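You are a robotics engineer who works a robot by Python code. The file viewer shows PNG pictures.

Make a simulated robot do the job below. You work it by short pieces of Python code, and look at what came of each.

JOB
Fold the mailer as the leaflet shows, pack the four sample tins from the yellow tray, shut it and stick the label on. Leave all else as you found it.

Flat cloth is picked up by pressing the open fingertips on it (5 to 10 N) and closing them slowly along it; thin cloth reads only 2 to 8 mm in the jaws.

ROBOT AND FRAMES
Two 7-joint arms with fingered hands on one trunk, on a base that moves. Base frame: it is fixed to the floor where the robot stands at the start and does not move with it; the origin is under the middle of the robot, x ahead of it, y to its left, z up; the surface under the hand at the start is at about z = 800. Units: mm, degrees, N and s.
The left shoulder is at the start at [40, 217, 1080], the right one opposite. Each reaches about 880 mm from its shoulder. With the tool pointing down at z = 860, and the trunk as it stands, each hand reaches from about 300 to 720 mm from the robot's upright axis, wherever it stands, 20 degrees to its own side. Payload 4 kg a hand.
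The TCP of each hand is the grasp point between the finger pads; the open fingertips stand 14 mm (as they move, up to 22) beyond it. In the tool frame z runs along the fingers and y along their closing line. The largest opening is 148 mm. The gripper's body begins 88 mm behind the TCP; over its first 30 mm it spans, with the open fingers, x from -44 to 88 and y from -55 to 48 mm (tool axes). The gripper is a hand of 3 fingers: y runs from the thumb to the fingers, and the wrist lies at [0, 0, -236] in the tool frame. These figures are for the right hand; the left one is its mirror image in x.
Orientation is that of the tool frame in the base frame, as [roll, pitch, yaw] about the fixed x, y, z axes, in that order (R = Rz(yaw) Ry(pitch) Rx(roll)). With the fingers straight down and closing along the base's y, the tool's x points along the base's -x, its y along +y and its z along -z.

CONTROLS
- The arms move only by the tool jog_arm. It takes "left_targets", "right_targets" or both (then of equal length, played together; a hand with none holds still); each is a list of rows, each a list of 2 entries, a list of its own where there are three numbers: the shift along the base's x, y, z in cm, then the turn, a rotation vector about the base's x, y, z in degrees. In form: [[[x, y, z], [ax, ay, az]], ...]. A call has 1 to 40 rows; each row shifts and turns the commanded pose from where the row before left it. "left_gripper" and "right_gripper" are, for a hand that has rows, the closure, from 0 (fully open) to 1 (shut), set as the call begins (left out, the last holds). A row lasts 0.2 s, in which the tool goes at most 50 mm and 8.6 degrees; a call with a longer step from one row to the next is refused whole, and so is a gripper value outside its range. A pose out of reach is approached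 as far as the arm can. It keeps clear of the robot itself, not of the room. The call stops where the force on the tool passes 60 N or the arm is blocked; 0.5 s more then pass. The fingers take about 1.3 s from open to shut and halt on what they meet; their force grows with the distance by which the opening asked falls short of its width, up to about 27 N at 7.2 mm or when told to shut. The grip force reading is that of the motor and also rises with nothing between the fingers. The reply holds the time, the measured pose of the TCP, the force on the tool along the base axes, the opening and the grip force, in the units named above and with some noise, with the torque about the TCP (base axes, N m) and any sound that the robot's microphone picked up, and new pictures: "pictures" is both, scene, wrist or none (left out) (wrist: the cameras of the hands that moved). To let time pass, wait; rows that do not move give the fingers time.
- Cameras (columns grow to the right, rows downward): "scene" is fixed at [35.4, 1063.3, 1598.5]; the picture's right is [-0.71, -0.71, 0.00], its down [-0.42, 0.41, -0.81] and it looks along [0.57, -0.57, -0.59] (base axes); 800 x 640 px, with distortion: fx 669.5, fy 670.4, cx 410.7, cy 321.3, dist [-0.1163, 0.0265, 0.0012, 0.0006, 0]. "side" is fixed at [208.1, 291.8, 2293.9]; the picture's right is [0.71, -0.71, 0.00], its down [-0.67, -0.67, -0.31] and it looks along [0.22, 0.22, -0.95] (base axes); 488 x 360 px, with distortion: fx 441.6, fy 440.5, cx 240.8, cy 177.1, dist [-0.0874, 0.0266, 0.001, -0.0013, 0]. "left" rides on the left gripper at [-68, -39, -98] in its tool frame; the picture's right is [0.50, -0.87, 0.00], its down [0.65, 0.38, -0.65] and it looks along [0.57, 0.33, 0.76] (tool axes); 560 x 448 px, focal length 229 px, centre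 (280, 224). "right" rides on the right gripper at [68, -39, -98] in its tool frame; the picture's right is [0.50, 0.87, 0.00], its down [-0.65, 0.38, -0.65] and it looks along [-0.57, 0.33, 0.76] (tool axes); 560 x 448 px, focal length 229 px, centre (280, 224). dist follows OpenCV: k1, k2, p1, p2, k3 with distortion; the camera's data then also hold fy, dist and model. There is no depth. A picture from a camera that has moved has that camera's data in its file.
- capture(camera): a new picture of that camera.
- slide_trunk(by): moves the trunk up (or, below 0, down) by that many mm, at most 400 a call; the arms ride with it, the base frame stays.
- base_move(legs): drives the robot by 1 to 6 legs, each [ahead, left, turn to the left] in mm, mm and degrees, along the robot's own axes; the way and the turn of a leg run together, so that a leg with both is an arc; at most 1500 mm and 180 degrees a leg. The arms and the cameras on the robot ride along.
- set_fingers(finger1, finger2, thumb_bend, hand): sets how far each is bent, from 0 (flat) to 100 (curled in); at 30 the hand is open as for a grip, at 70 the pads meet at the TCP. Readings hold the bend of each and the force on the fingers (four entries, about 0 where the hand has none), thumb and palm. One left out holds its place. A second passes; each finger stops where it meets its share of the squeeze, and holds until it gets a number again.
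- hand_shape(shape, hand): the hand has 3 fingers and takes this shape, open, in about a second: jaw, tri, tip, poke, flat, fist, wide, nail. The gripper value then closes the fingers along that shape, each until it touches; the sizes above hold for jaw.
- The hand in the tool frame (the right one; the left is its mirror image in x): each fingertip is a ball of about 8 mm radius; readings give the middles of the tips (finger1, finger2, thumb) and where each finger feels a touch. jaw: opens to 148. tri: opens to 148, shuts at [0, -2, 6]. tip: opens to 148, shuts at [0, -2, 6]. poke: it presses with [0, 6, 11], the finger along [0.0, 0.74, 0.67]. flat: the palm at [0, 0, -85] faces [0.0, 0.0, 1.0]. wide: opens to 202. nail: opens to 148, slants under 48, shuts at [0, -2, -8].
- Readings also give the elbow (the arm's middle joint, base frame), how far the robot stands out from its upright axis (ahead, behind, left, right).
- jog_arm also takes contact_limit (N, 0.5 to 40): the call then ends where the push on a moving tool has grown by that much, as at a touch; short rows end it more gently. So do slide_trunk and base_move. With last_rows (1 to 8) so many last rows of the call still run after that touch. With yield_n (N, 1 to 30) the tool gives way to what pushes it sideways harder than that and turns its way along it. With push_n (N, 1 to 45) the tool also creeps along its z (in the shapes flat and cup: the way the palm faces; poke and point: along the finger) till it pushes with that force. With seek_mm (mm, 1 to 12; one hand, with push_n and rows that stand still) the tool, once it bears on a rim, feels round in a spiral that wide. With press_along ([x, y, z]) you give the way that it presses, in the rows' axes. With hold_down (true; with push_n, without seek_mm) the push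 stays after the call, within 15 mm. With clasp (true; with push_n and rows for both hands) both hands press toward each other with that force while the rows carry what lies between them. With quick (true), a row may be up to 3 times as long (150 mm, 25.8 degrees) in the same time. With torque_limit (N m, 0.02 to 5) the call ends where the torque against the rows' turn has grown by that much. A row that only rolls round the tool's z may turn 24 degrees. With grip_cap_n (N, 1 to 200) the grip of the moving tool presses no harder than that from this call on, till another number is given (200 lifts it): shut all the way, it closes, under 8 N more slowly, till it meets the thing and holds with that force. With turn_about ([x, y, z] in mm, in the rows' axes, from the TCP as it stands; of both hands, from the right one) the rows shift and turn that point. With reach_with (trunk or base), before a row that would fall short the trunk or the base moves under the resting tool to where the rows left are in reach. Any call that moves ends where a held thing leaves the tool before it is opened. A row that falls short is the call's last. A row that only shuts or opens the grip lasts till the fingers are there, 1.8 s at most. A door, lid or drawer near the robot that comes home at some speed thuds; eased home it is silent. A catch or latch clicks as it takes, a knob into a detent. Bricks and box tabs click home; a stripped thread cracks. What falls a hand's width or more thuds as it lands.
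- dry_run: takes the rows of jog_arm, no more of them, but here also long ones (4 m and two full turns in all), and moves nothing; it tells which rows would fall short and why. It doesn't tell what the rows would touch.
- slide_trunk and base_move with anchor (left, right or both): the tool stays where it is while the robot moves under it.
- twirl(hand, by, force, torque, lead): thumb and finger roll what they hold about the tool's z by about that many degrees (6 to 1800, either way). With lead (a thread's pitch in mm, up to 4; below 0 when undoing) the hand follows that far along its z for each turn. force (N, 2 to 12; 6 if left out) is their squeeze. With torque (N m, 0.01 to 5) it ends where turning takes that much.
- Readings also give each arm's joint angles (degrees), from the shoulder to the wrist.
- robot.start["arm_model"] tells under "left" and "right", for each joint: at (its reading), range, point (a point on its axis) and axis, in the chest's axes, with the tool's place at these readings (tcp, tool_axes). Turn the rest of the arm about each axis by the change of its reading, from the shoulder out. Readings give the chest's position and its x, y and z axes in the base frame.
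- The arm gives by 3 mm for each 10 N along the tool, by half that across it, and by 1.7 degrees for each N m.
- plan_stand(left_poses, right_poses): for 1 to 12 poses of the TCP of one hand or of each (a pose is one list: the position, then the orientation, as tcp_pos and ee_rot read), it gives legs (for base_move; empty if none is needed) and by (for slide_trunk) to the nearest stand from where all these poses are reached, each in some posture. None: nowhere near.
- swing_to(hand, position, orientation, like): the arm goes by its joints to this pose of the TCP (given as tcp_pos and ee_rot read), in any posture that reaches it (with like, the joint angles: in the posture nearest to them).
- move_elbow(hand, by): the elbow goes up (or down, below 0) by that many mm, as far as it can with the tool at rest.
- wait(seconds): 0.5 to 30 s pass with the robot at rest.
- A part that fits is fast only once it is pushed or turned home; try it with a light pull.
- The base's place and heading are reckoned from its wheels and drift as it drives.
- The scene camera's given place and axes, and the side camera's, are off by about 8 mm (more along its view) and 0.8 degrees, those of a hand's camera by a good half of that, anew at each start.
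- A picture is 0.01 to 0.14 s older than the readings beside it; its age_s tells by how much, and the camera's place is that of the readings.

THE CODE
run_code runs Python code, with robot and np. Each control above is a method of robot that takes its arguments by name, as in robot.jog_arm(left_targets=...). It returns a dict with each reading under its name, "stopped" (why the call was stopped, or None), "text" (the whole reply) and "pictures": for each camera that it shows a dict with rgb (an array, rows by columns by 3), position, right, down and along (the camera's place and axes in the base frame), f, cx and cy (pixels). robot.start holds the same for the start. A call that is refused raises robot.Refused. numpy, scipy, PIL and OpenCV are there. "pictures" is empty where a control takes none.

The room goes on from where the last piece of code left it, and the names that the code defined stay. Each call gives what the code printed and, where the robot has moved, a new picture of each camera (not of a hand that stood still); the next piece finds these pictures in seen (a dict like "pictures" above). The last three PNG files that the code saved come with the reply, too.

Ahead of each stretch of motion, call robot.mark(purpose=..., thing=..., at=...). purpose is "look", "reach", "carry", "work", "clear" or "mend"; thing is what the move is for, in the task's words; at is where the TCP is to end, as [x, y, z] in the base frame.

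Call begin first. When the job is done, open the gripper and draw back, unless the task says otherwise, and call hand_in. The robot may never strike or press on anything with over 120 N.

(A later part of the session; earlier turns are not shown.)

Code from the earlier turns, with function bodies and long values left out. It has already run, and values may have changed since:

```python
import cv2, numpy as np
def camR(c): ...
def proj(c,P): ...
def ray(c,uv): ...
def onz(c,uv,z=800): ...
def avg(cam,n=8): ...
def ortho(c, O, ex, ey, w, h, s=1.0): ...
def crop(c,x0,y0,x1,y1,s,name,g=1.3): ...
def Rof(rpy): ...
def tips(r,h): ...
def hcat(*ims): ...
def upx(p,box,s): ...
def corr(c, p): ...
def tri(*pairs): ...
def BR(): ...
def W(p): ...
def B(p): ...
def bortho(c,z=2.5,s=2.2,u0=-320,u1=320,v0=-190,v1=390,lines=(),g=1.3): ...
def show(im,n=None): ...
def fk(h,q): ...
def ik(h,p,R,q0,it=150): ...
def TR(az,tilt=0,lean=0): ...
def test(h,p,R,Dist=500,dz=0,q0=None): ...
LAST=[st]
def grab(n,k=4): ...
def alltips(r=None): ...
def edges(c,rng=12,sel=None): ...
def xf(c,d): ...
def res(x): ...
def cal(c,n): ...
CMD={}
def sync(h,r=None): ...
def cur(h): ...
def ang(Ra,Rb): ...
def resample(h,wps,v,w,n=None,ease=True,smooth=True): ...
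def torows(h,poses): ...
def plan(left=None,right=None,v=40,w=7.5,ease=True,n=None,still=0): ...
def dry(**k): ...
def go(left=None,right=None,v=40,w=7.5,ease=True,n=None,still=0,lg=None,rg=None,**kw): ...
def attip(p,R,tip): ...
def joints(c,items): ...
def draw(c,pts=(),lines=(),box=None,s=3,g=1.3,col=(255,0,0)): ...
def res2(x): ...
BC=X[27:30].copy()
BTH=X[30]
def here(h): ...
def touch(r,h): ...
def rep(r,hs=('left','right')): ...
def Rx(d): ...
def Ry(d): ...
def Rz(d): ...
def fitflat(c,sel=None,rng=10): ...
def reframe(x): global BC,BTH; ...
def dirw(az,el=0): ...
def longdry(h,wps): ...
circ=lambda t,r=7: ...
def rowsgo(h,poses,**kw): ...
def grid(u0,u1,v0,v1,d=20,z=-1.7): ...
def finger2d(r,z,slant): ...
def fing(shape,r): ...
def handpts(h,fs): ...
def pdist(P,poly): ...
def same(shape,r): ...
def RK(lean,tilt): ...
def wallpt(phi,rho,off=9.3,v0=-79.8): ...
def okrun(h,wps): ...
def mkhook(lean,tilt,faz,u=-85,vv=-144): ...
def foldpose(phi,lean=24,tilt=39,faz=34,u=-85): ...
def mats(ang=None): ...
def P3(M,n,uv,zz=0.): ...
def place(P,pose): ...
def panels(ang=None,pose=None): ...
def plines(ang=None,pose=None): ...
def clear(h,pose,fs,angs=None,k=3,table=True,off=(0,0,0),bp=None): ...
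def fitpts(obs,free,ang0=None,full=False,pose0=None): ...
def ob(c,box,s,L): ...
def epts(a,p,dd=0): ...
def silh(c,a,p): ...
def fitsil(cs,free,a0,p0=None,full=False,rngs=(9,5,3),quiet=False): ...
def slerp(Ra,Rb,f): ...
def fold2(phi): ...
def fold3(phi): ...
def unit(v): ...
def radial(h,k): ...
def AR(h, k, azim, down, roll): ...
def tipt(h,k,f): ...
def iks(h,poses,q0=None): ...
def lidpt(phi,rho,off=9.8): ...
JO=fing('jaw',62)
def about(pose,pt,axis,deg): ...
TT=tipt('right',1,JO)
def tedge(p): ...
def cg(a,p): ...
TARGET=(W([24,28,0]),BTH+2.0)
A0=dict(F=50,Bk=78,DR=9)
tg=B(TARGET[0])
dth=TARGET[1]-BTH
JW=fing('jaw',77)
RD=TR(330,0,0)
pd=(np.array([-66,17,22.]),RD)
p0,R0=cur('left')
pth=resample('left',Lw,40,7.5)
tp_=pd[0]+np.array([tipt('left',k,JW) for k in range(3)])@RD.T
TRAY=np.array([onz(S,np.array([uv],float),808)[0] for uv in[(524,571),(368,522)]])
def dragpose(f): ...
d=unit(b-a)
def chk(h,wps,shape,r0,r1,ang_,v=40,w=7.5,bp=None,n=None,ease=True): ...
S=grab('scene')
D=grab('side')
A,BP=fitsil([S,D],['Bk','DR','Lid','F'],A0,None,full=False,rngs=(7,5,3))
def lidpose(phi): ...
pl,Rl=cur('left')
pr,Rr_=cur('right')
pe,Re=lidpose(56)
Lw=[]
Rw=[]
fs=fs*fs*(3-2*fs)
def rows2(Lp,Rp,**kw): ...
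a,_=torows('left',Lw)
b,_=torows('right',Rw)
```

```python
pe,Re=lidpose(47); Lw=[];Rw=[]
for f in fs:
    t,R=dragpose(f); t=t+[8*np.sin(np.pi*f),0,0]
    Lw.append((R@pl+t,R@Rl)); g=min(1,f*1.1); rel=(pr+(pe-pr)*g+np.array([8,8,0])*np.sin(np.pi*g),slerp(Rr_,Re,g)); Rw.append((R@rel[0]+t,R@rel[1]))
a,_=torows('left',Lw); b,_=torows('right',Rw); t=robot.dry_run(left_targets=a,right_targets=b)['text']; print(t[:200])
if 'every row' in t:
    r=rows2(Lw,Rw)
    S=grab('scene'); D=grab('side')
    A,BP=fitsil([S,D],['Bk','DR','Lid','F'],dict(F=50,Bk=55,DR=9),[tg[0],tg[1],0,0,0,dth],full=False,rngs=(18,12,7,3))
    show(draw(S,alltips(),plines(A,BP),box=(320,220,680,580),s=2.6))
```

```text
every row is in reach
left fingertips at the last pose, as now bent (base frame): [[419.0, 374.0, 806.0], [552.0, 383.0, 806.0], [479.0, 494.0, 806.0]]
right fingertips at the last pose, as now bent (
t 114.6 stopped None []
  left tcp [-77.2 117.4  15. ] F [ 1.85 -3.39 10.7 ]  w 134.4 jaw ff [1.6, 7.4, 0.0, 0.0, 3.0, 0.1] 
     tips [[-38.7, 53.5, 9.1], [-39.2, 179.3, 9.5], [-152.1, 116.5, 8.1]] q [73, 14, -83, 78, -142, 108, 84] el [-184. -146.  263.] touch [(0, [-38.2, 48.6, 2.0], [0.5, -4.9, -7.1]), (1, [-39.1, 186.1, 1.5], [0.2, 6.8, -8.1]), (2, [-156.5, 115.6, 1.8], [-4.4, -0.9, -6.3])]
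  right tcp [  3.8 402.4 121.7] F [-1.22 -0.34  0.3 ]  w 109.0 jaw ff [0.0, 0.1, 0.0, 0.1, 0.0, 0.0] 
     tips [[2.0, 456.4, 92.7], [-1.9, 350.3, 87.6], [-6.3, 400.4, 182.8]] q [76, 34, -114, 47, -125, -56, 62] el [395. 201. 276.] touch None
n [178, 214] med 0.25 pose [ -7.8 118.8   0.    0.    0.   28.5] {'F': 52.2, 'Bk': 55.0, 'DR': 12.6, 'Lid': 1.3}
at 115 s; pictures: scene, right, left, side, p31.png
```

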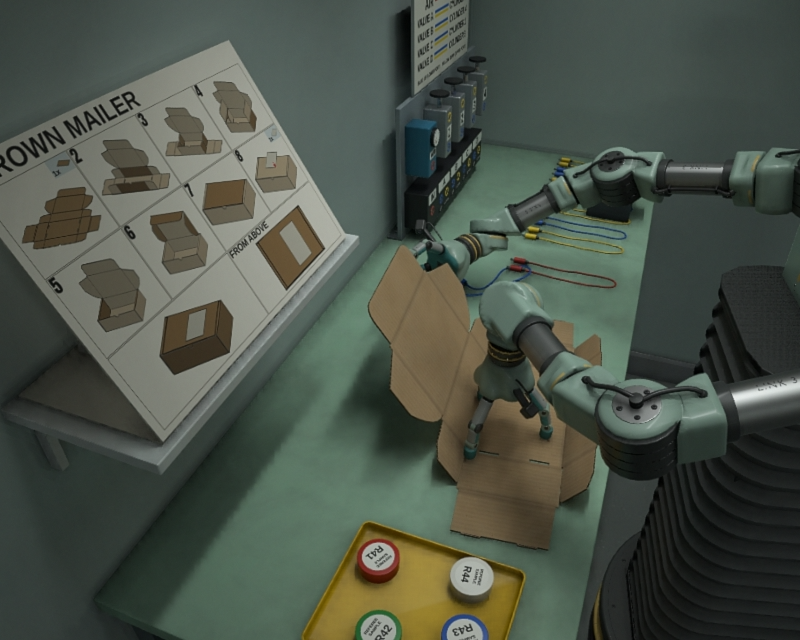

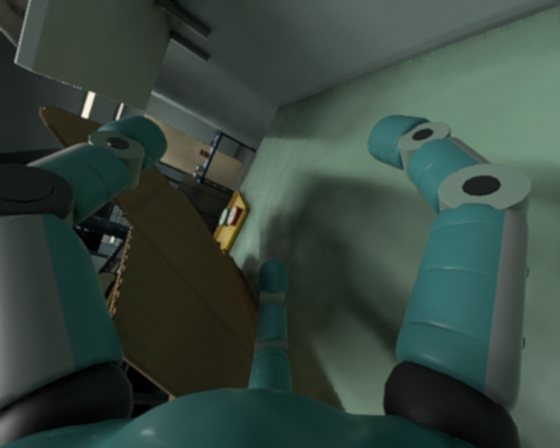

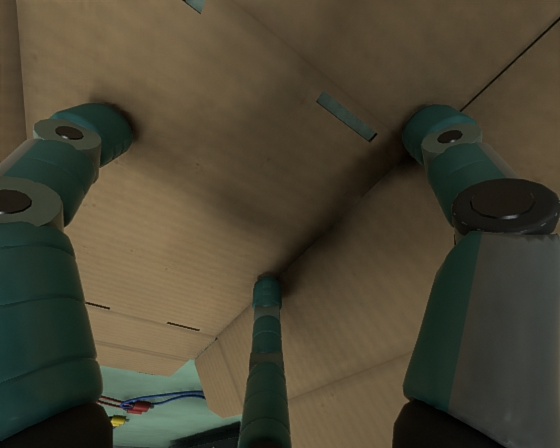

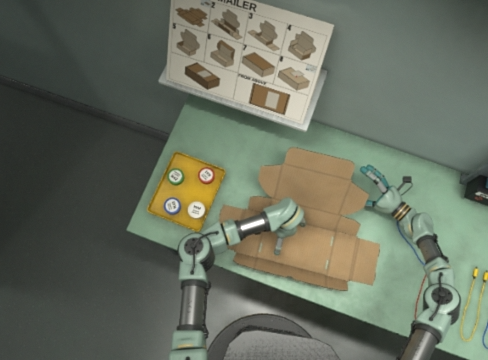

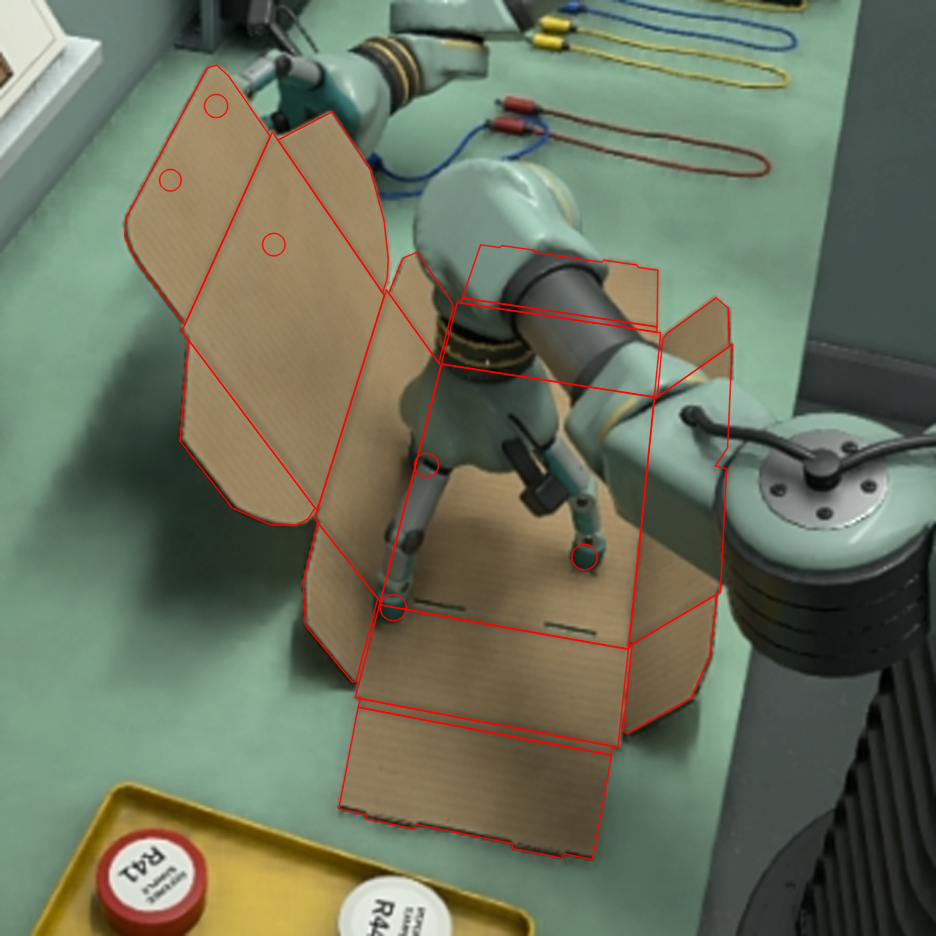

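```python
reframe([BP[0],BP[1],BP[5]]); sync('left'); sync('right'); A0=dict(F=52,Bk=55,DR=12)
print(BTH,B(LAST[0]['chest position']),B(tips(LAST[0],'right'))[1],tedge([[-120,-76],[-274,-69],[274,-69]]),B(TRAY))
JC=fing('jaw',22); TL=tipt('left',2,JC); best=[]
for az in(-5,3,10):
  for dn in(33,40):
    for uu in(-165,-175,-185):
      for vv in(-22,-30,-38):
        R_=AR('left',2,az,dn,60); ph=attip([uu,vv,10],R_,TL)
        m=min((min([x[1] for x in clear('left',ph,[JC]*3,dict(Bk=a,F=min(52,(178-a)*4)),k=30) if x[0].split('/')[1] in('Bk','Lid','DL','BL','T','FL')]+[99]),a) for a in(120,135,150,160,170,178))
        best.append((m,az,dn,uu,vv))
print(sorted(best,key=lambda x:-x[0][0])[:8])
```

```text
31.097751784812125 [  35.74 -499.76  365.28] [115.54 200.61  87.62] [ 74.68  66.02 121.62] [[-319.5   -41.9     5.98]
 [-293.13  185.95    5.98]]
[((6.9, 150), 10, 33, -185, -38), ((3.9, 160), 3, 33, -185, -38), ((3.4, 170), 10, 33, -185, -30), ((3.4, 170), 10, 40, -185, -30), ((2.6, 150), 10, 40, -185, -38), ((0.6, 170), 3, 33, -185, -30), ((0.6, 170), 3, 40, -185, -30), ((0.4, 160), -5, 33, -185, -38)]
at 115 s; pictures: none, as the robot has not moved
```

```python
RH2=AR('left',2,10,33,60); ph=attip([-184,-38,15],RH2,TL); p0,R0=cur('left')
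Lw=[(p0+[-3,-8,25],R0),([-120,0,55],slerp(R0,RH2,.4)),(ph[0]+[0,0,18],slerp(R0,RH2,.92)),ph]
chk('left',Lw,'jaw',77,22,A0); t=okrun('left',Lw); print(t,okrun('right',[lidpose(p) for p in(55,70,90,110,130,150,165,176)]))
robot.mark(purpose='reach',thing='mailer side panel, to hold it down',at=W(ph[0]).tolist())
if t=='OK':
    r=go(left=Lw,lg=0.81)
    r=go(left=here('left'),n=6,push_n=26,press_along=[0,0,-1],hold_down=True)
    S=grab('scene'); D=grab('side')
    A,BP=fitsil([S,D],['Bk','DR','Lid','F'],A0,None,full=False,rngs=(7,5,3))
```

```text
left 20 rows; tightest [(5.0, 19, 'f2tip/OL'), (5.1, 0, 'f2tip/floor'), (7.3, 18, 'f2tip/OL'), (12.9, 17, 'f2tip/OL')]
OK OK
t 115.7 stopped stopped in row 4 (left hand): the held thing left the tool; the commanded pose is now the measured one ['stopped in row 4 (left hand): the held thing left the tool; the commanded pose is now the measured one']
  left tcp [-65.6  28.4  26.1] F [0.55 0.14 0.9 ]  w 42.6 jaw ff [0.0, 0.1, 0.1, 0.0, 0.0, 0.1] 
     tips [[-65.5, 15.1, 28.0], [-53.9, 34.4, 27.9], [-83.8, 37.3, 25.9]] q [74, 15, -83, 80, -141, 110, 86] el [-288. -147.  270.] touch None
t 117.6 stopped None []
  left tcp [-65.5  26.8  15.4] F [-1.51 -2.   13.93] mean w 29.6 jaw ff [10.0, 5.6, 0.1, 0.0, 11.1, 0.0] 
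     tips [[-64.5, 6.1, 10.4], [-48.1, 38.2, 10.5], [-83.7, 36.5, 11.0]] q [73, 15, -83, 79, -142, 108, 86] el [-283. -148.  263.] touch [(0, [-65.0, 7.0, 1.1], [-0.4, 0.9, -9.3]), (1, [-49.2, 36.8, 2.1], [-1.2, -1.4, -8.4]), (2, [-85.3, 36.8, 1.4], [-1.6, 0.3, -9.6])]
n [180, 214] med 0.2 pose [ 0.  0.  0.  0.  0. -0.] {'F': 52.3, 'Bk': 55.0, 'DR': 12.8, 'Lid': 1.2}
at 118 s; pictures: scene, left, side
```

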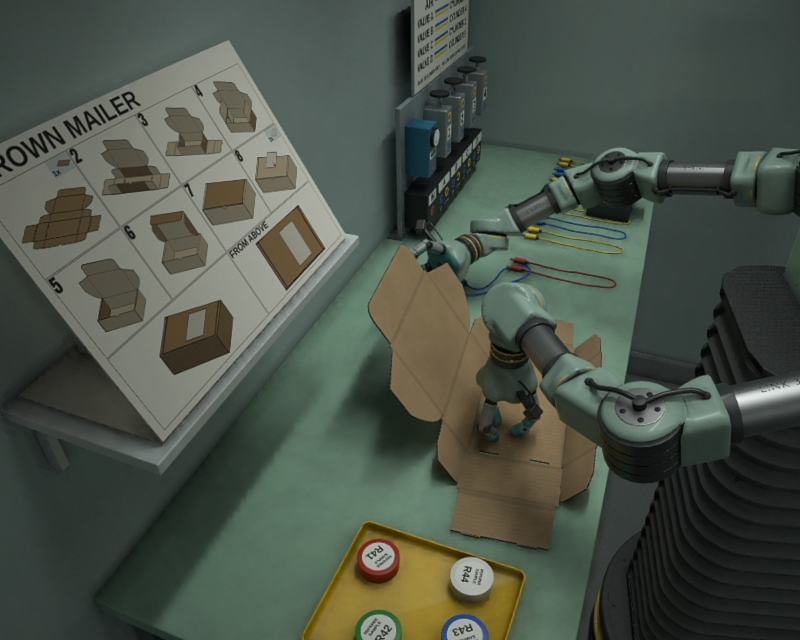

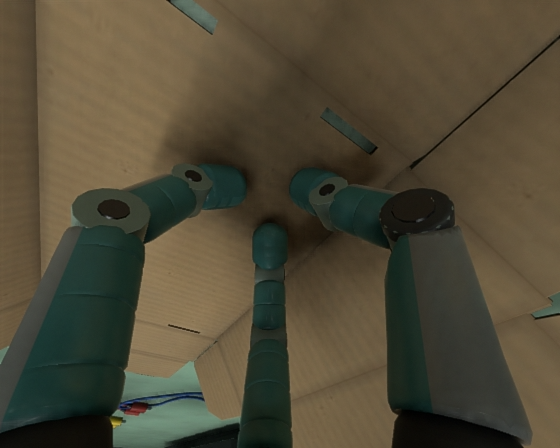

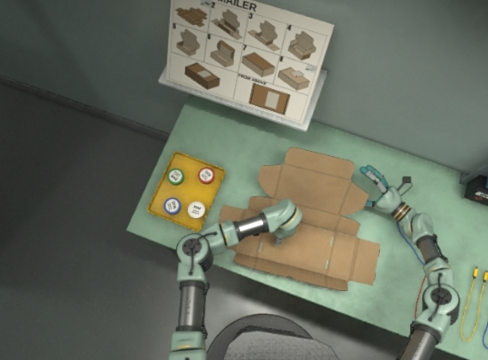

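```python
def must(r):
    if r['stopped']: raise RuntimeError(r['stopped'])
    return r
sync('left'); p0,R0=cur('left')
Lw=[(p0+[-5,-4,22],R0),([-125,0,48],slerp(R0,RH2,.45)),(ph[0]+[0,0,16],slerp(R0,RH2,.92)),ph]
chk('left',Lw,'jaw',22,22,A0)
r=must(go(left=Lw))
r=must(go(left=here('left'),n=6,push_n=26,press_along=[0,0,-1],hold_down=True))
S=grab('scene'); D=grab('side')
A,BP=fitsil([S,D],['Bk','DR','Lid','F'],A0,None,full=False,rngs=(7,5,3))
print([(a,[x for x in clear('left',cur('left'),[JC]*3,dict(Bk=a,F=min(52,(178-a)*4)),k=30) if x[0].split('/')[1] in('Bk','Lid','DL','BL','T','FL')][:1]) for a in(135,150,160,170,178)])
```

```text
left 19 rows; tightest [(5.0, 18, 'f2tip/OL'), (6.3, 0, 'f0tip/floor'), (7.2, 17, 'f2tip/OL'), (12.6, 16, 'f2tip/OL')]
t 122.0 stopped None []
  left tcp [-188.3  -19.4   21.4] F [-2.34 -3.49 11.1 ]  w 28.1 jaw ff [0.0, 1.9, 0.0, 0.0, 9.7, 0.0] 
     tips [[-171.2, -16.4, 35.4], [-191.4, 0.8, 10.5], [-186.3, -35.7, 10.7]] q [31, 37, -25, 84, -110, 94, 141] el [-413. -332.  127.] touch [(1, [-191.4, 3.1, 2.1], [0.0, 2.3, -8.4]), (2, [-182.1, -32.8, 1.8], [4.2, 2.9, -8.9])]
t 123.9 stopped None []
  left tcp [-188.7  -17.4   21.6] F [-2.17 -3.7  23.43] mean w 27.5 jaw ff [0.0, 4.5, 0.0, 0.1, 21.2, 0.0] 
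     tips [[-171.8, -14.4, 35.9], [-192.7, 1.4, 9.9], [-186.3, -34.8, 10.1]] q [31, 37, -25, 83, -110, 94, 140] el [-411. -332.  125.] touch [(1, [-192.9, 3.4, 2.2], [-0.2, 2.0, -7.7]), (2, [-182.1, -32.2, 1.6], [4.2, 2.6, -8.5])]
n [199, 214] med 0.19 pose [ 0.3  0.   0.   0.   0.  -0.1] {'F': 52.8, 'Bk': 55.2, 'DR': 12.3, 'Lid': 0.9}
[(135, [('f0p/DL', 13.6)]), (150, [('f0m/DL', 9.4)]), (160, [('f0tip/DL', 9.3)]), (170, [('f1tip/BL', 9.5)]), (178, [('f1tip/BL', 10.0)])]
at 124 s; pictures: scene, left, side
```

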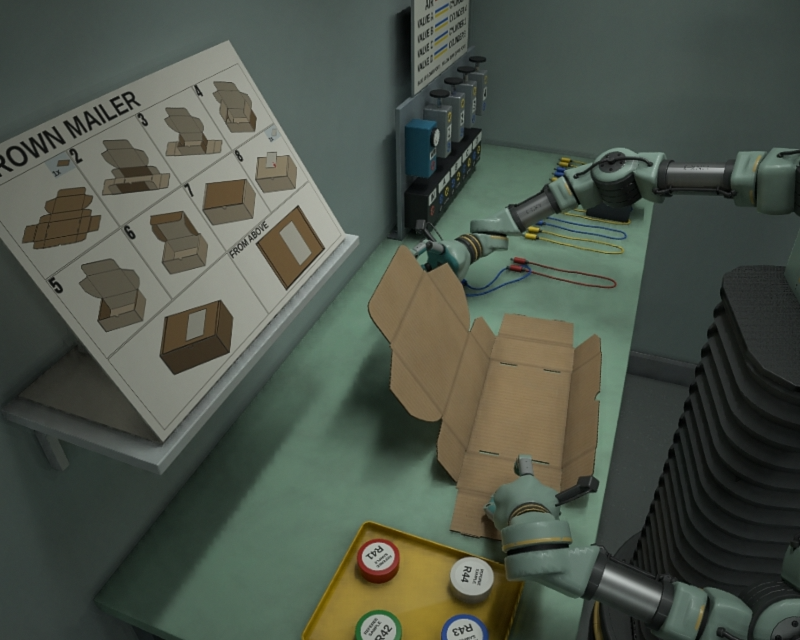

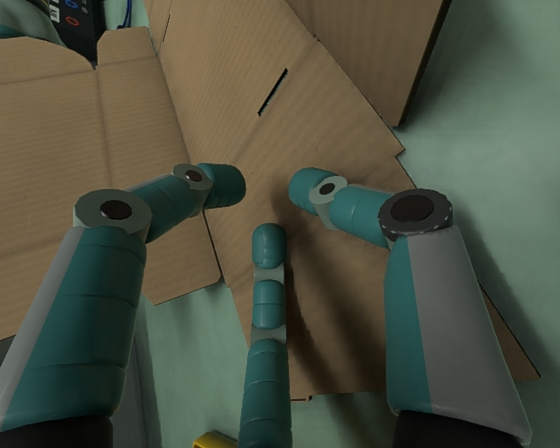

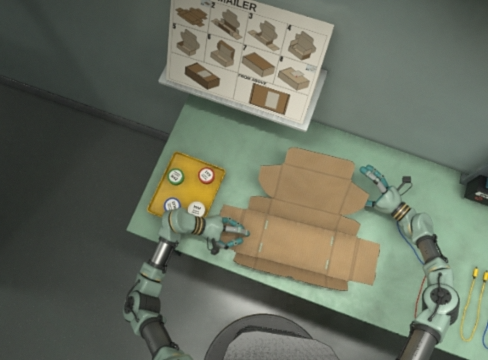

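```python
def sync(h,r=None):
    r=r or LAST[0]; R=Rof(r[h+'_ee_rot']); F=np.array(r[h+'_force'],float); z=R[:,2]; Fa=(F@z)*z
    d=0.3*Fa+0.15*(F-Fa) if np.linalg.norm(F)>2.5 else 0
    CMD[h]=(np.array(r[h+'_tcp_pos'],float)-d,R)
robot.mark(purpose='work',thing='crease the mailer back wall flat',at=W(lidpose(176)[0]).tolist())
r=must(go(right=[lidpose(p) for p in range(55,161,7)],v=30,w=6,still=2)); print(r['left_mean force'])
S=grab('scene'); D=grab('side')
A,BP=fitsil([S,D],['Bk','Lid'],dict(F=52,Bk=156,DR=12,Lid=4),None,full=False,rngs=(9,6,3))
show(draw(S,alltips(),plines(A,BP),box=(420,250,720,580),s=3))
```

```text
t 127.7 stopped None []
  right tcp [107.8  -8.4 105.6] F [1.42 3.4  6.2 ] mean w 105.8 jaw ff [0.0, 7.0, 0.0, 0.0, 0.0, 0.0] 
     tips [[122.0, 49.2, 90.0], [107.4, -51.6, 64.5], [76.6, -18.8, 158.1]] q [90, 56, -125, 110, -150, -18, 33] el [ 511. -191.  354.] touch [(1, [108.2, -53.7, 56.0], [0.8, -2.2, -8.4])]
[-3.76, 0.17, 25.66]
n [153, 175] med 0.46 pose [ 1.1 -2.1  0.   0.   0.  -0.6] {'F': 52.0, 'Bk': 140.0, 'DR': 12.0, 'Lid': 37.4}
at 128 s; pictures: scene, right, side, p32.png
```

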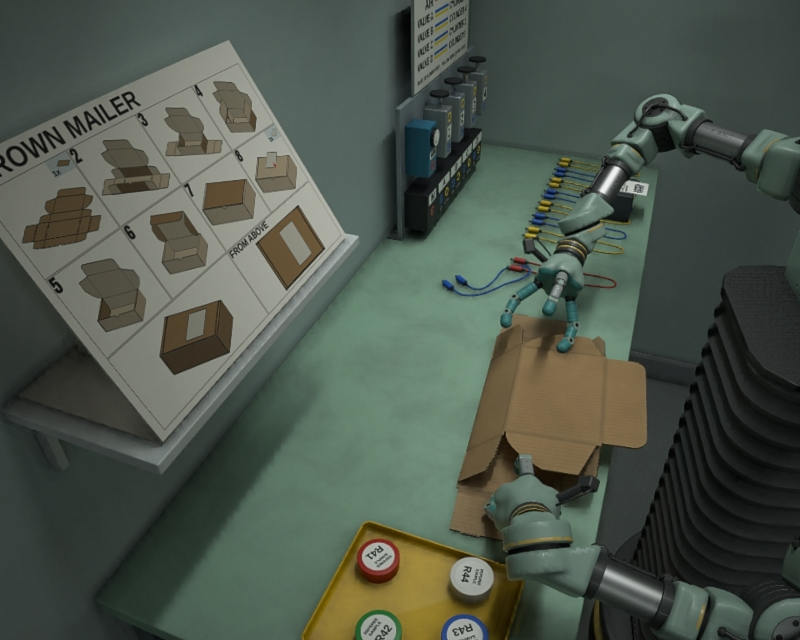

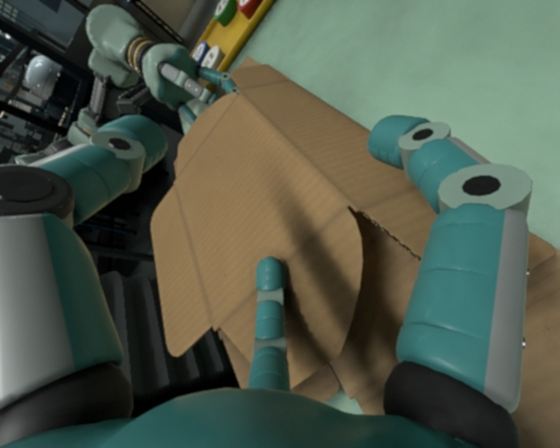

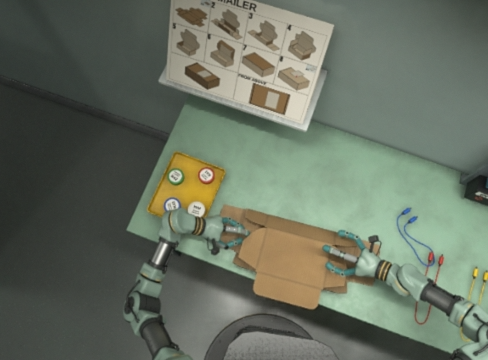

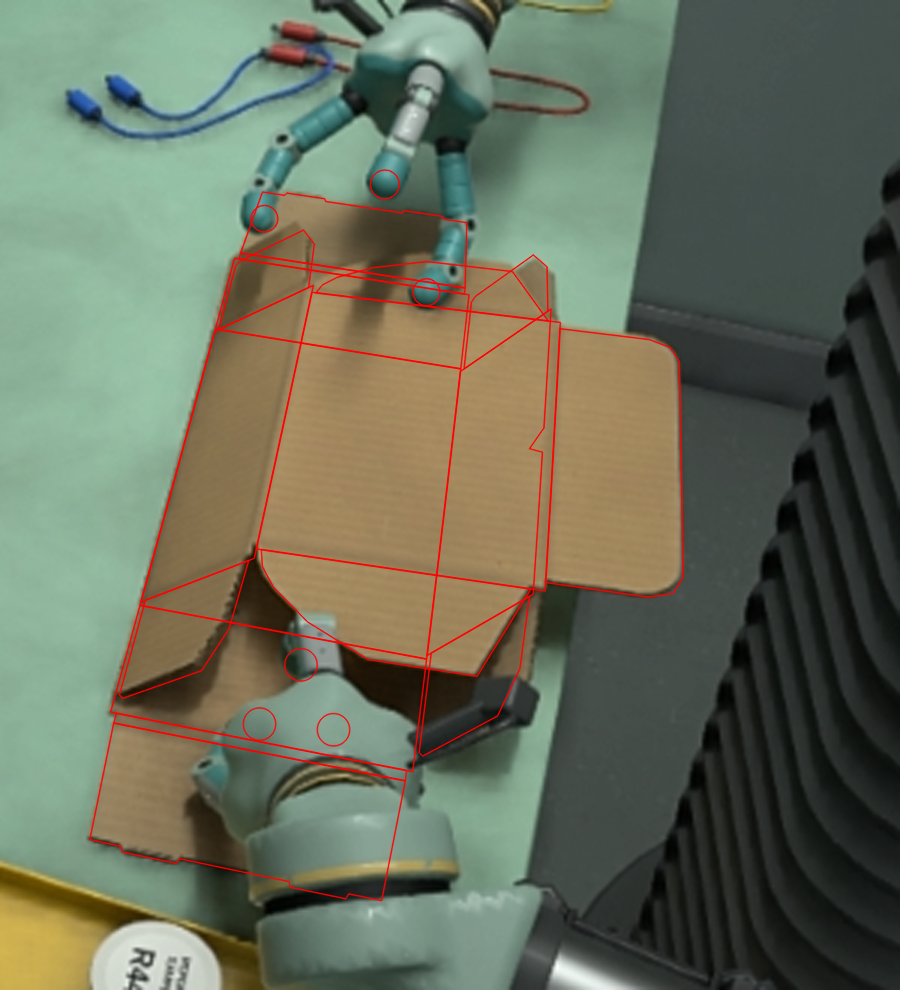

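```python
r=must(go(right=[lidpose(p) for p in(153,146)],v=20,still=2))
S=grab('scene'); D=grab('side')
A,BP=fitsil([S,D],['Bk','Lid'],dict(F=52,Bk=136,DR=12,Lid=20),None,full=False,rngs=(12,6,3))
for dt in(2,4,8):
    r=robot.wait(seconds=dt); LAST[0]=r; print(r['clock'],(np.array(r['right_mean force'] if 'right_mean force' in r else r['right_force'])@BR()).round(2),r['right_finger forces'])
S=grab('scene'); D=grab('side')
A,BP=fitsil([S,D],['Bk','Lid'],A,BP,full=False,rngs=(6,3))
```

```text
t 130.4 stopped None []
  right tcp [108.4  10.9 128.7] F [0.43 0.1  0.9 ] mean w 107.8 jaw ff [0.0, 1.0, 0.0, 0.1, 0.0, 0.0] 
     tips [[120.6, 68.0, 110.1], [107.4, -34.6, 87.6], [80.8, 2.0, 183.4]] q [95, 54, -130, 105, -145, -28, 39] el [ 502. -180.  369.] touch [(1, [108.2, -36.7, 78.5], [0.8, -2.1, -9.1])]
n [170, 157] med 0.38 pose [ 1.6 -1.8  0.   0.   0.  -0.5] {'F': 52.0, 'Bk': 137.6, 'DR': 12.0, 'Lid': 20.3}
132.4 [-0.01  0.32  0.82] [0.1, 0.8, 0.1, 0.1, 0.0, 0.0]
136.4 [0.19 0.14 0.67] [0.0, 1.2, 0.1, 0.0, 0.0, 0.0]
144.4 [0.25 0.29 0.84] [0.0, 1.0, 0.0, 0.0, 0.1, 0.0]
n [170, 158] med 0.45 pose [ 1.7 -1.8  0.   0.   0.  -0.5] {'F': 52.0, 'Bk': 138.2, 'DR': 12.0, 'Lid': 20.3}
at 144 s; pictures: scene, right, side
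```

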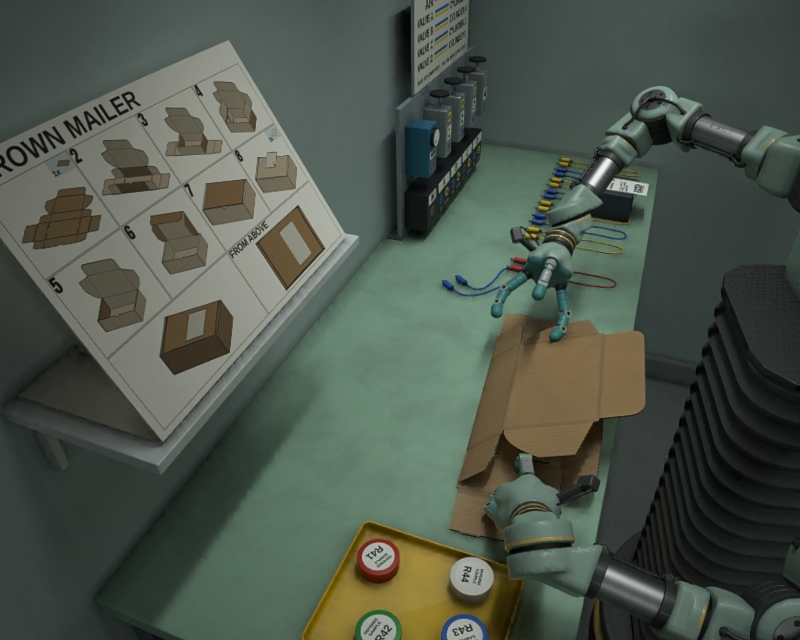

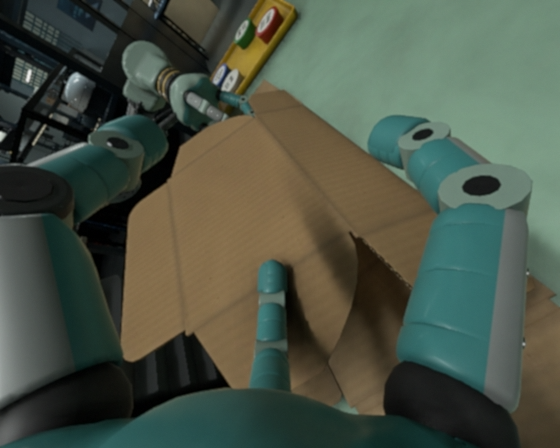

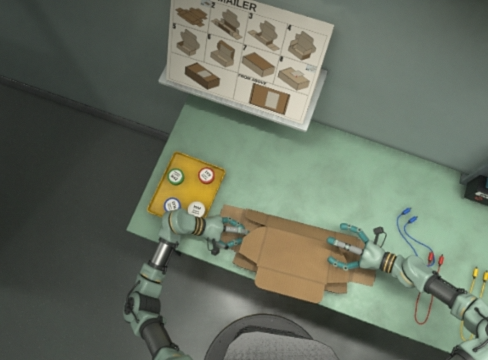

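```python
robot.mark(purpose='clear',thing='mailer lid',at=W(lidpose(62)[0]).tolist())
r=must(go(right=[lidpose(p) for p in range(139,61,-7)],v=30,w=6,still=2))
S=grab('scene'); D=grab('side')
A,BP=fitsil([S,D],['Bk','Lid','DR','F','DL'],dict(F=50,Bk=68,DR=12,Lid=14),BP,full=False,rngs=(20,12,6,3))
show(draw(S,alltips(),plines(A,BP),box=(340,200,680,580),s=2.6))
```

```text
t 146.9 stopped None []
  right tcp [146.  194.6 146.4] F [0.1  0.05 0.12] mean w 108.5 jaw ff [0.0, 0.0, 0.0, 0.1, 0.0, 0.0] 
     tips [[166.3, 244.0, 116.4], [120.0, 147.8, 113.2], [135.8, 198.1, 207.4]] q [82, 41, -120, 63, -124, -53, 59] el [ 434. -130.  312.] touch None
n [201, 166] med 0.2 pose [ 1.4 -1.3  0.   0.   0.  -0.5] {'F': 45.1, 'Bk': 75.3, 'DR': 12.5, 'Lid': 20.8, 'DL': 3.3}
at 147 s; pictures: scene, right, side, p33.png
```

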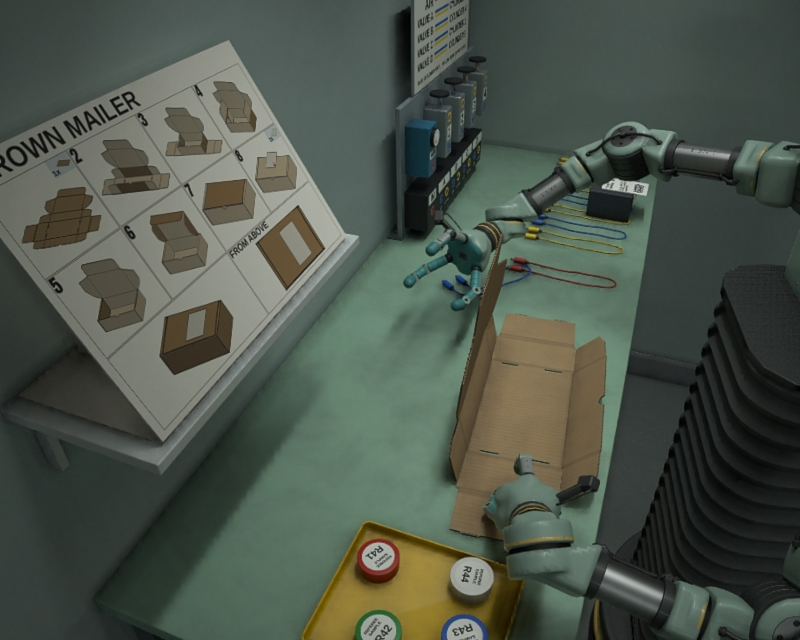

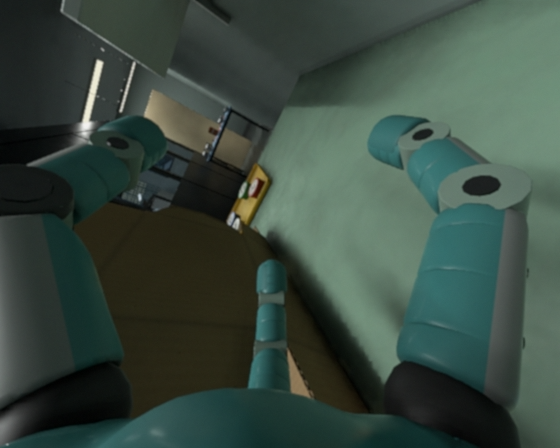

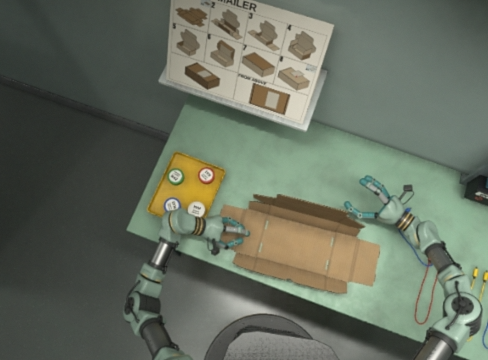

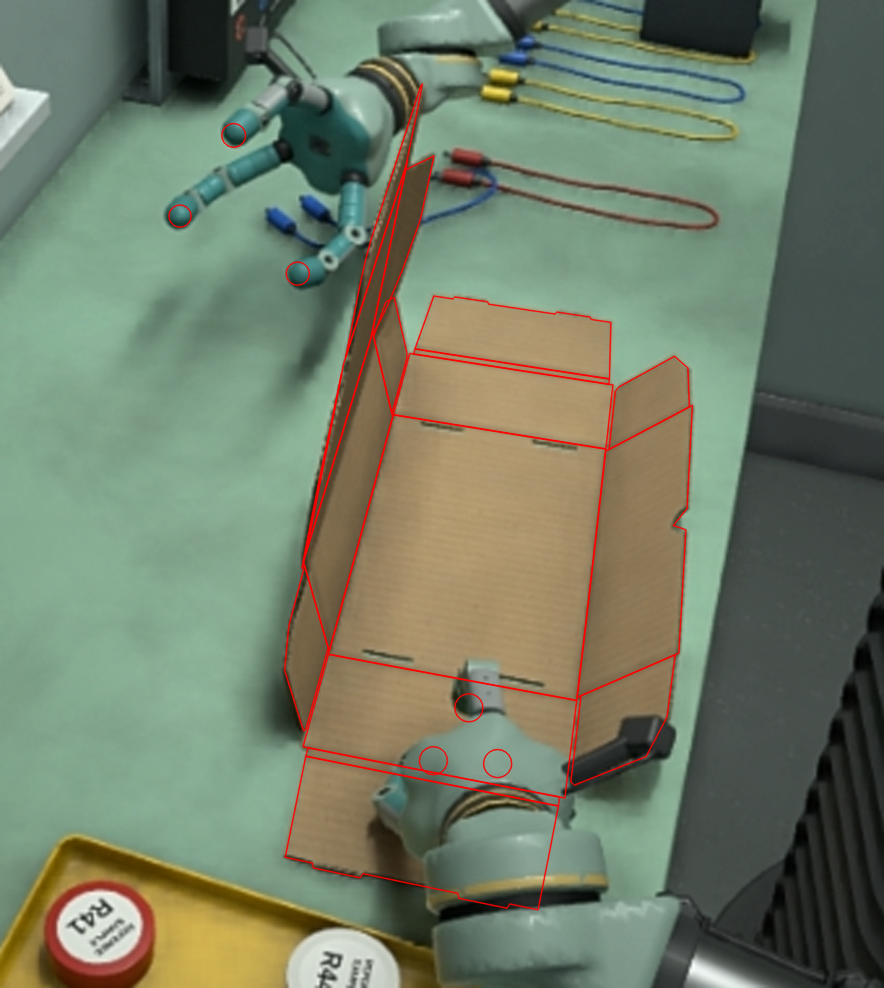

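```python
import inspect
S=grab('scene'); D=grab('side')
print(A,BP,BC,BTH)
from PIL import Image
Image.fromarray(np.clip(S['rgb'],0,255).astype(np.uint8)).save('s0.png')
Image.fromarray(np.clip(D['rgb'],0,255).astype(np.uint8)).resize((976,720)).save('d0.png')
```

```text
{'F': np.float64(45.14431442851511), 'Bk': np.float64(75.29621523902858), 'DR': np.float64(12.472768188138689), 'Lid': np.float64(20.78732399005741), 'DL': np.float64(3.292840870465817)} [ 1.41 -1.27  0.    0.    0.   -0.54] [488.58 345.82 802.02] 31.097751784812125
at 147 s; pictures: s0.png, d0.png
```

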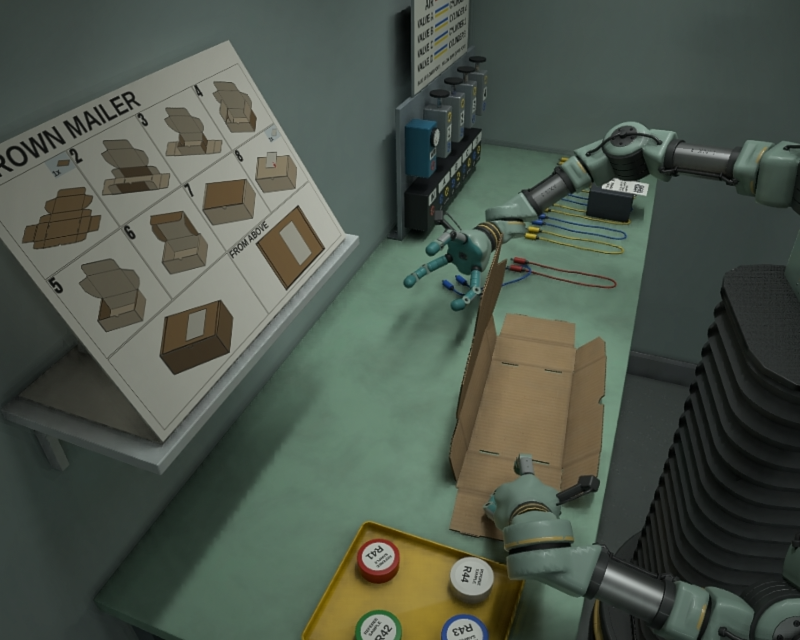

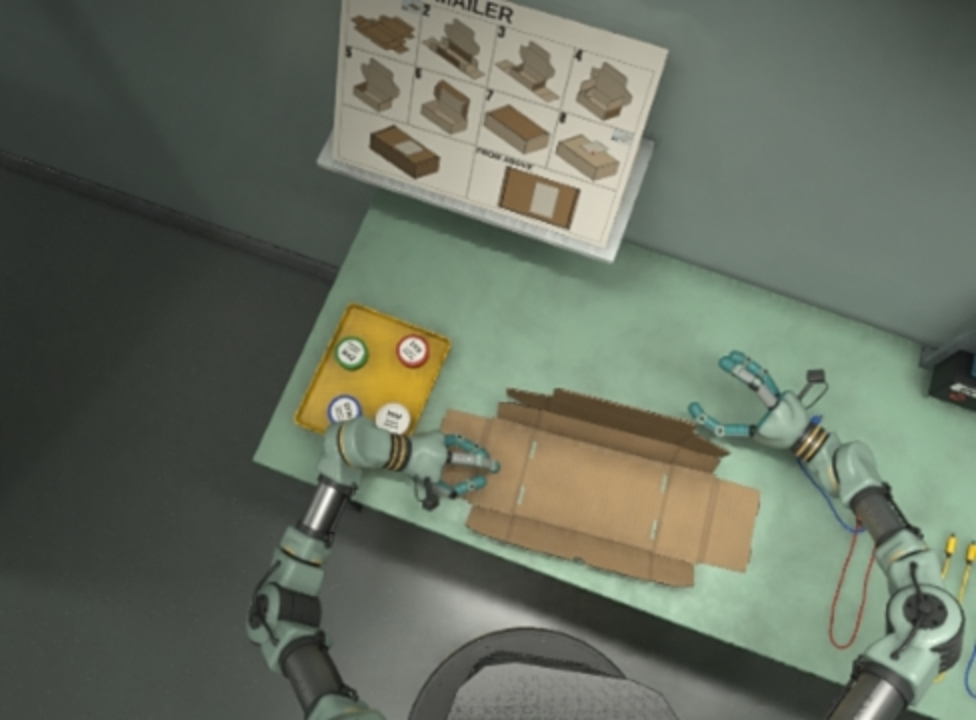

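```python
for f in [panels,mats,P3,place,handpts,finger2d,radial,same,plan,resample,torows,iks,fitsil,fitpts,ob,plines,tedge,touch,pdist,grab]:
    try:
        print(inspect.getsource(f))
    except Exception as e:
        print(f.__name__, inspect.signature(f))
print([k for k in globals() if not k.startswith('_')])
im=draw(S,box=(0,30,370,450),s=3)
show(im)
```

```text
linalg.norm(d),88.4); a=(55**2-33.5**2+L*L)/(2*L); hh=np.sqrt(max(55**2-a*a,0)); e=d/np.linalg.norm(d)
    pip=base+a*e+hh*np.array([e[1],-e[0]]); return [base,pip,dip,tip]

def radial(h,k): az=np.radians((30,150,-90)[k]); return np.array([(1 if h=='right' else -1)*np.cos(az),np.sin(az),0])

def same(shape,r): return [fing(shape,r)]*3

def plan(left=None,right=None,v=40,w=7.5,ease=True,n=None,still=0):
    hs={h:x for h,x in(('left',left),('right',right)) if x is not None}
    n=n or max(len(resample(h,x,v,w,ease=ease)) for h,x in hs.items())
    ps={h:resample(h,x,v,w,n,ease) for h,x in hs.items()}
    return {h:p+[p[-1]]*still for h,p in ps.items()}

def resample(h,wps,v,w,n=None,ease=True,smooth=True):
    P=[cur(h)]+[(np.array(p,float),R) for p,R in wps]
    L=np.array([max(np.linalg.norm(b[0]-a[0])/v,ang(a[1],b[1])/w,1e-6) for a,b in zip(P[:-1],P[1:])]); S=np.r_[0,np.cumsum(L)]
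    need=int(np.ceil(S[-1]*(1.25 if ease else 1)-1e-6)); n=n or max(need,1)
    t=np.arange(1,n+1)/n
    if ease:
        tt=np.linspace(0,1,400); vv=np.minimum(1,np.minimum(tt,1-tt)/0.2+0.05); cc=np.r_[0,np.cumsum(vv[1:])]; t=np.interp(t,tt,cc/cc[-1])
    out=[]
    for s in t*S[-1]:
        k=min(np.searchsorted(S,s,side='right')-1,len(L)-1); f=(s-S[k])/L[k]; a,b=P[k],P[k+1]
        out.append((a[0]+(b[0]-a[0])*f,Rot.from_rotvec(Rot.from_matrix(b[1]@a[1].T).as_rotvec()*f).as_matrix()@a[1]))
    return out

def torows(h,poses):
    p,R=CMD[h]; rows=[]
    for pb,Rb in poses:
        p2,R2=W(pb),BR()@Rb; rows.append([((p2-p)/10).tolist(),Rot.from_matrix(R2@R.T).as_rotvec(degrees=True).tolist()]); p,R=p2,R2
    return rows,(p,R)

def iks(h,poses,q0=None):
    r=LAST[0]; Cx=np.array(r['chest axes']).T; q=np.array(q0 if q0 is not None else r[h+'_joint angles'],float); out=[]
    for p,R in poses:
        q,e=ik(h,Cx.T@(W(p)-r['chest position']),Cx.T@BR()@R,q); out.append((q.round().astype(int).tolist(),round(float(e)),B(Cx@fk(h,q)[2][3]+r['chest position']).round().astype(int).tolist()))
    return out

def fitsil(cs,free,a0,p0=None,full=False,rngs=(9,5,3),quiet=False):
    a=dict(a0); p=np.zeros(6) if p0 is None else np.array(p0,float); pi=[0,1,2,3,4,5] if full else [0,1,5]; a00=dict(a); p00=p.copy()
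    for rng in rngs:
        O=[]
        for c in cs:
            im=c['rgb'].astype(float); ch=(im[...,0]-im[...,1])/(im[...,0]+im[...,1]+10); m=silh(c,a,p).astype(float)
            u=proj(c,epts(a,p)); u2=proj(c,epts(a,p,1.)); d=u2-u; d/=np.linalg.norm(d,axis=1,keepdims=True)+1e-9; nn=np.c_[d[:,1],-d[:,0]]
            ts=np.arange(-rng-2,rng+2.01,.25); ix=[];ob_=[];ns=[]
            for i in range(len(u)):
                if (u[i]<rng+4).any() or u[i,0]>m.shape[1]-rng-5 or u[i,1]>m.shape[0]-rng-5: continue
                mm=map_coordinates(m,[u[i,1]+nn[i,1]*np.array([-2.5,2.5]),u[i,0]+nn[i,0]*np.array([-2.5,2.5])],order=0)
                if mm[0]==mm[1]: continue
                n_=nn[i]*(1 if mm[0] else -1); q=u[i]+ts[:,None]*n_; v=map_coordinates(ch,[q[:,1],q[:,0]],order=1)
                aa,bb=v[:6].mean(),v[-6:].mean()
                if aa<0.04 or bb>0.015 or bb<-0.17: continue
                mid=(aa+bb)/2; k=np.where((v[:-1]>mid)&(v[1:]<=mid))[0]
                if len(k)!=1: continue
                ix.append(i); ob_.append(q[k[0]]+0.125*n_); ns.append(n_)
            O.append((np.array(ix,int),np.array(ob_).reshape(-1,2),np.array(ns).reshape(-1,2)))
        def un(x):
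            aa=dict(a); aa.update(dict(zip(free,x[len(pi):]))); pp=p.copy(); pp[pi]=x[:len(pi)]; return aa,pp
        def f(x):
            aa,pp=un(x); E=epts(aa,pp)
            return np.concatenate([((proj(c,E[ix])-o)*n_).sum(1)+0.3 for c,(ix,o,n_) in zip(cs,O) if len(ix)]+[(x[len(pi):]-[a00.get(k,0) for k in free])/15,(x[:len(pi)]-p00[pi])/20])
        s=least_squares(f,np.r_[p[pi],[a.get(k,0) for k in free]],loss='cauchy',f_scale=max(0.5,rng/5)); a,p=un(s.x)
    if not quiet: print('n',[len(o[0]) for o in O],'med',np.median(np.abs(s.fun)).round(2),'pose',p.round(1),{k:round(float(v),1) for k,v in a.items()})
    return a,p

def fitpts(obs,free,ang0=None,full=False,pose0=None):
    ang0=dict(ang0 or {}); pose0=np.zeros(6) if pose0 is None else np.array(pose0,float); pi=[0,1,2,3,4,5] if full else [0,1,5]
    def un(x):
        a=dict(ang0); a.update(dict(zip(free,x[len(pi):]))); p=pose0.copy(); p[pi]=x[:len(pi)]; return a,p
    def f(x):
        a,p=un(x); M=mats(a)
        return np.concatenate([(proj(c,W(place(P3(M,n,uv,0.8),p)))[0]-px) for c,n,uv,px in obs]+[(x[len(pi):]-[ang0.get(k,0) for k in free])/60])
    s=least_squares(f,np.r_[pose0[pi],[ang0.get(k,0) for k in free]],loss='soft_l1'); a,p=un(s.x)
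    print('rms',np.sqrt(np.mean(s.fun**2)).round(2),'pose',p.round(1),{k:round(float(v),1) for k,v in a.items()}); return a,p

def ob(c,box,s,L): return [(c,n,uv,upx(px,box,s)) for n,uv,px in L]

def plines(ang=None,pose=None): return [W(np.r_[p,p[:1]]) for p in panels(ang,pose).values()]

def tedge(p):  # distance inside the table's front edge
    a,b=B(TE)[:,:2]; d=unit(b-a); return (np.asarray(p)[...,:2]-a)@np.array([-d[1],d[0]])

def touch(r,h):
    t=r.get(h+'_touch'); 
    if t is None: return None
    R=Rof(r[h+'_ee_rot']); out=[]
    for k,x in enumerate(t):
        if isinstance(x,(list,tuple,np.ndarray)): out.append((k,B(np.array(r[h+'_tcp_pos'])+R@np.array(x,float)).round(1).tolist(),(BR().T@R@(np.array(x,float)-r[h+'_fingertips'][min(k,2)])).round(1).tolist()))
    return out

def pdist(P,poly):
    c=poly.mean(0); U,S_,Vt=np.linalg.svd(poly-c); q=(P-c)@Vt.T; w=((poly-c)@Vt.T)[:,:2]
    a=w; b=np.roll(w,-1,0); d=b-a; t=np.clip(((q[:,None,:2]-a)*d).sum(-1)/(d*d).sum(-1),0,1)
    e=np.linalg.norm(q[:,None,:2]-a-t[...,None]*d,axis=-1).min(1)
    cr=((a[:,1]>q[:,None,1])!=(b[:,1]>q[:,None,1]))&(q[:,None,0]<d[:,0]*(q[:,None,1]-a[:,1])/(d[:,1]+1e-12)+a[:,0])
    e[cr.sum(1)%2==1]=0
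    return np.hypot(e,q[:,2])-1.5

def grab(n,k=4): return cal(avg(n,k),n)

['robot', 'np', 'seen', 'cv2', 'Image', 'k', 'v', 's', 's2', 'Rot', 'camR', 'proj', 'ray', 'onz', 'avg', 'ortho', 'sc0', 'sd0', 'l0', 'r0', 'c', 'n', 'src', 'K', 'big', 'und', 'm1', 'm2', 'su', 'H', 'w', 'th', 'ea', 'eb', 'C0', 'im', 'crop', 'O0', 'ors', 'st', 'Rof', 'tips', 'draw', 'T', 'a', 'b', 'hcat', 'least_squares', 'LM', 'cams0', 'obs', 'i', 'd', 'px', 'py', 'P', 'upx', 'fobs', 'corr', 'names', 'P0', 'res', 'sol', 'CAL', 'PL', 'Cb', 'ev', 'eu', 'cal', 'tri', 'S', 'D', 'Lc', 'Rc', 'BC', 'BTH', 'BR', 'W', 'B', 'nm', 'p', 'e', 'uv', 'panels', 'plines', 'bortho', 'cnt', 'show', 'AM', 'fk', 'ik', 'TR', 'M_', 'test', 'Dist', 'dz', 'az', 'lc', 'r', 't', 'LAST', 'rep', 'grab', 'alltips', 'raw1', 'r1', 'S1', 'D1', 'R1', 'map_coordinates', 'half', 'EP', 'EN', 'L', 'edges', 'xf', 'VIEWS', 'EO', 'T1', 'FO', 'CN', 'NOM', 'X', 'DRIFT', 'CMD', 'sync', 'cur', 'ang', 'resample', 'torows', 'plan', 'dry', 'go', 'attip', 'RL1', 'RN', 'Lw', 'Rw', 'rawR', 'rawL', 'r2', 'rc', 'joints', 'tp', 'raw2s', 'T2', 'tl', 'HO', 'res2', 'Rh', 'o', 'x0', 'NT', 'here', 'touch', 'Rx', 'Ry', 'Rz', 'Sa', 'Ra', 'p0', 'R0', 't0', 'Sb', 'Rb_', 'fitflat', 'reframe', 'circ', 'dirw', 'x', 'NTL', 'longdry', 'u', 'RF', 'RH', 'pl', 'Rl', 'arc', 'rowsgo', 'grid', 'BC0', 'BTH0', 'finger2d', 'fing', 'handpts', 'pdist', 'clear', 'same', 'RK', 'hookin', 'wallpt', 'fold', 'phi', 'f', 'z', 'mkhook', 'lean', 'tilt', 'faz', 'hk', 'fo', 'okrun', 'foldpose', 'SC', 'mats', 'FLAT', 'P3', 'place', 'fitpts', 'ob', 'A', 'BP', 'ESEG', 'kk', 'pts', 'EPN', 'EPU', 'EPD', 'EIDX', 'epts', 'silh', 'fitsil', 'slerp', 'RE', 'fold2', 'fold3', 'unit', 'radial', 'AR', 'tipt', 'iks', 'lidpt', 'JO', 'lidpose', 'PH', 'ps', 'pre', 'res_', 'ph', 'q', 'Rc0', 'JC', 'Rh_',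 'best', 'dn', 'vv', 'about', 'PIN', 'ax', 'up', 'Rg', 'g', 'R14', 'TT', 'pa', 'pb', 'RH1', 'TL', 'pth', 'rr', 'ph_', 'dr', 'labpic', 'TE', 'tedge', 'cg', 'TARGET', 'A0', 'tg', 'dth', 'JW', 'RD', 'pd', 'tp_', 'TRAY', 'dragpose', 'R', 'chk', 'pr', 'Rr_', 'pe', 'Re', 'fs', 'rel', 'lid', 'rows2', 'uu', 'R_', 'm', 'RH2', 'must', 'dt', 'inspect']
at 147 s; pictures: p34.png
```

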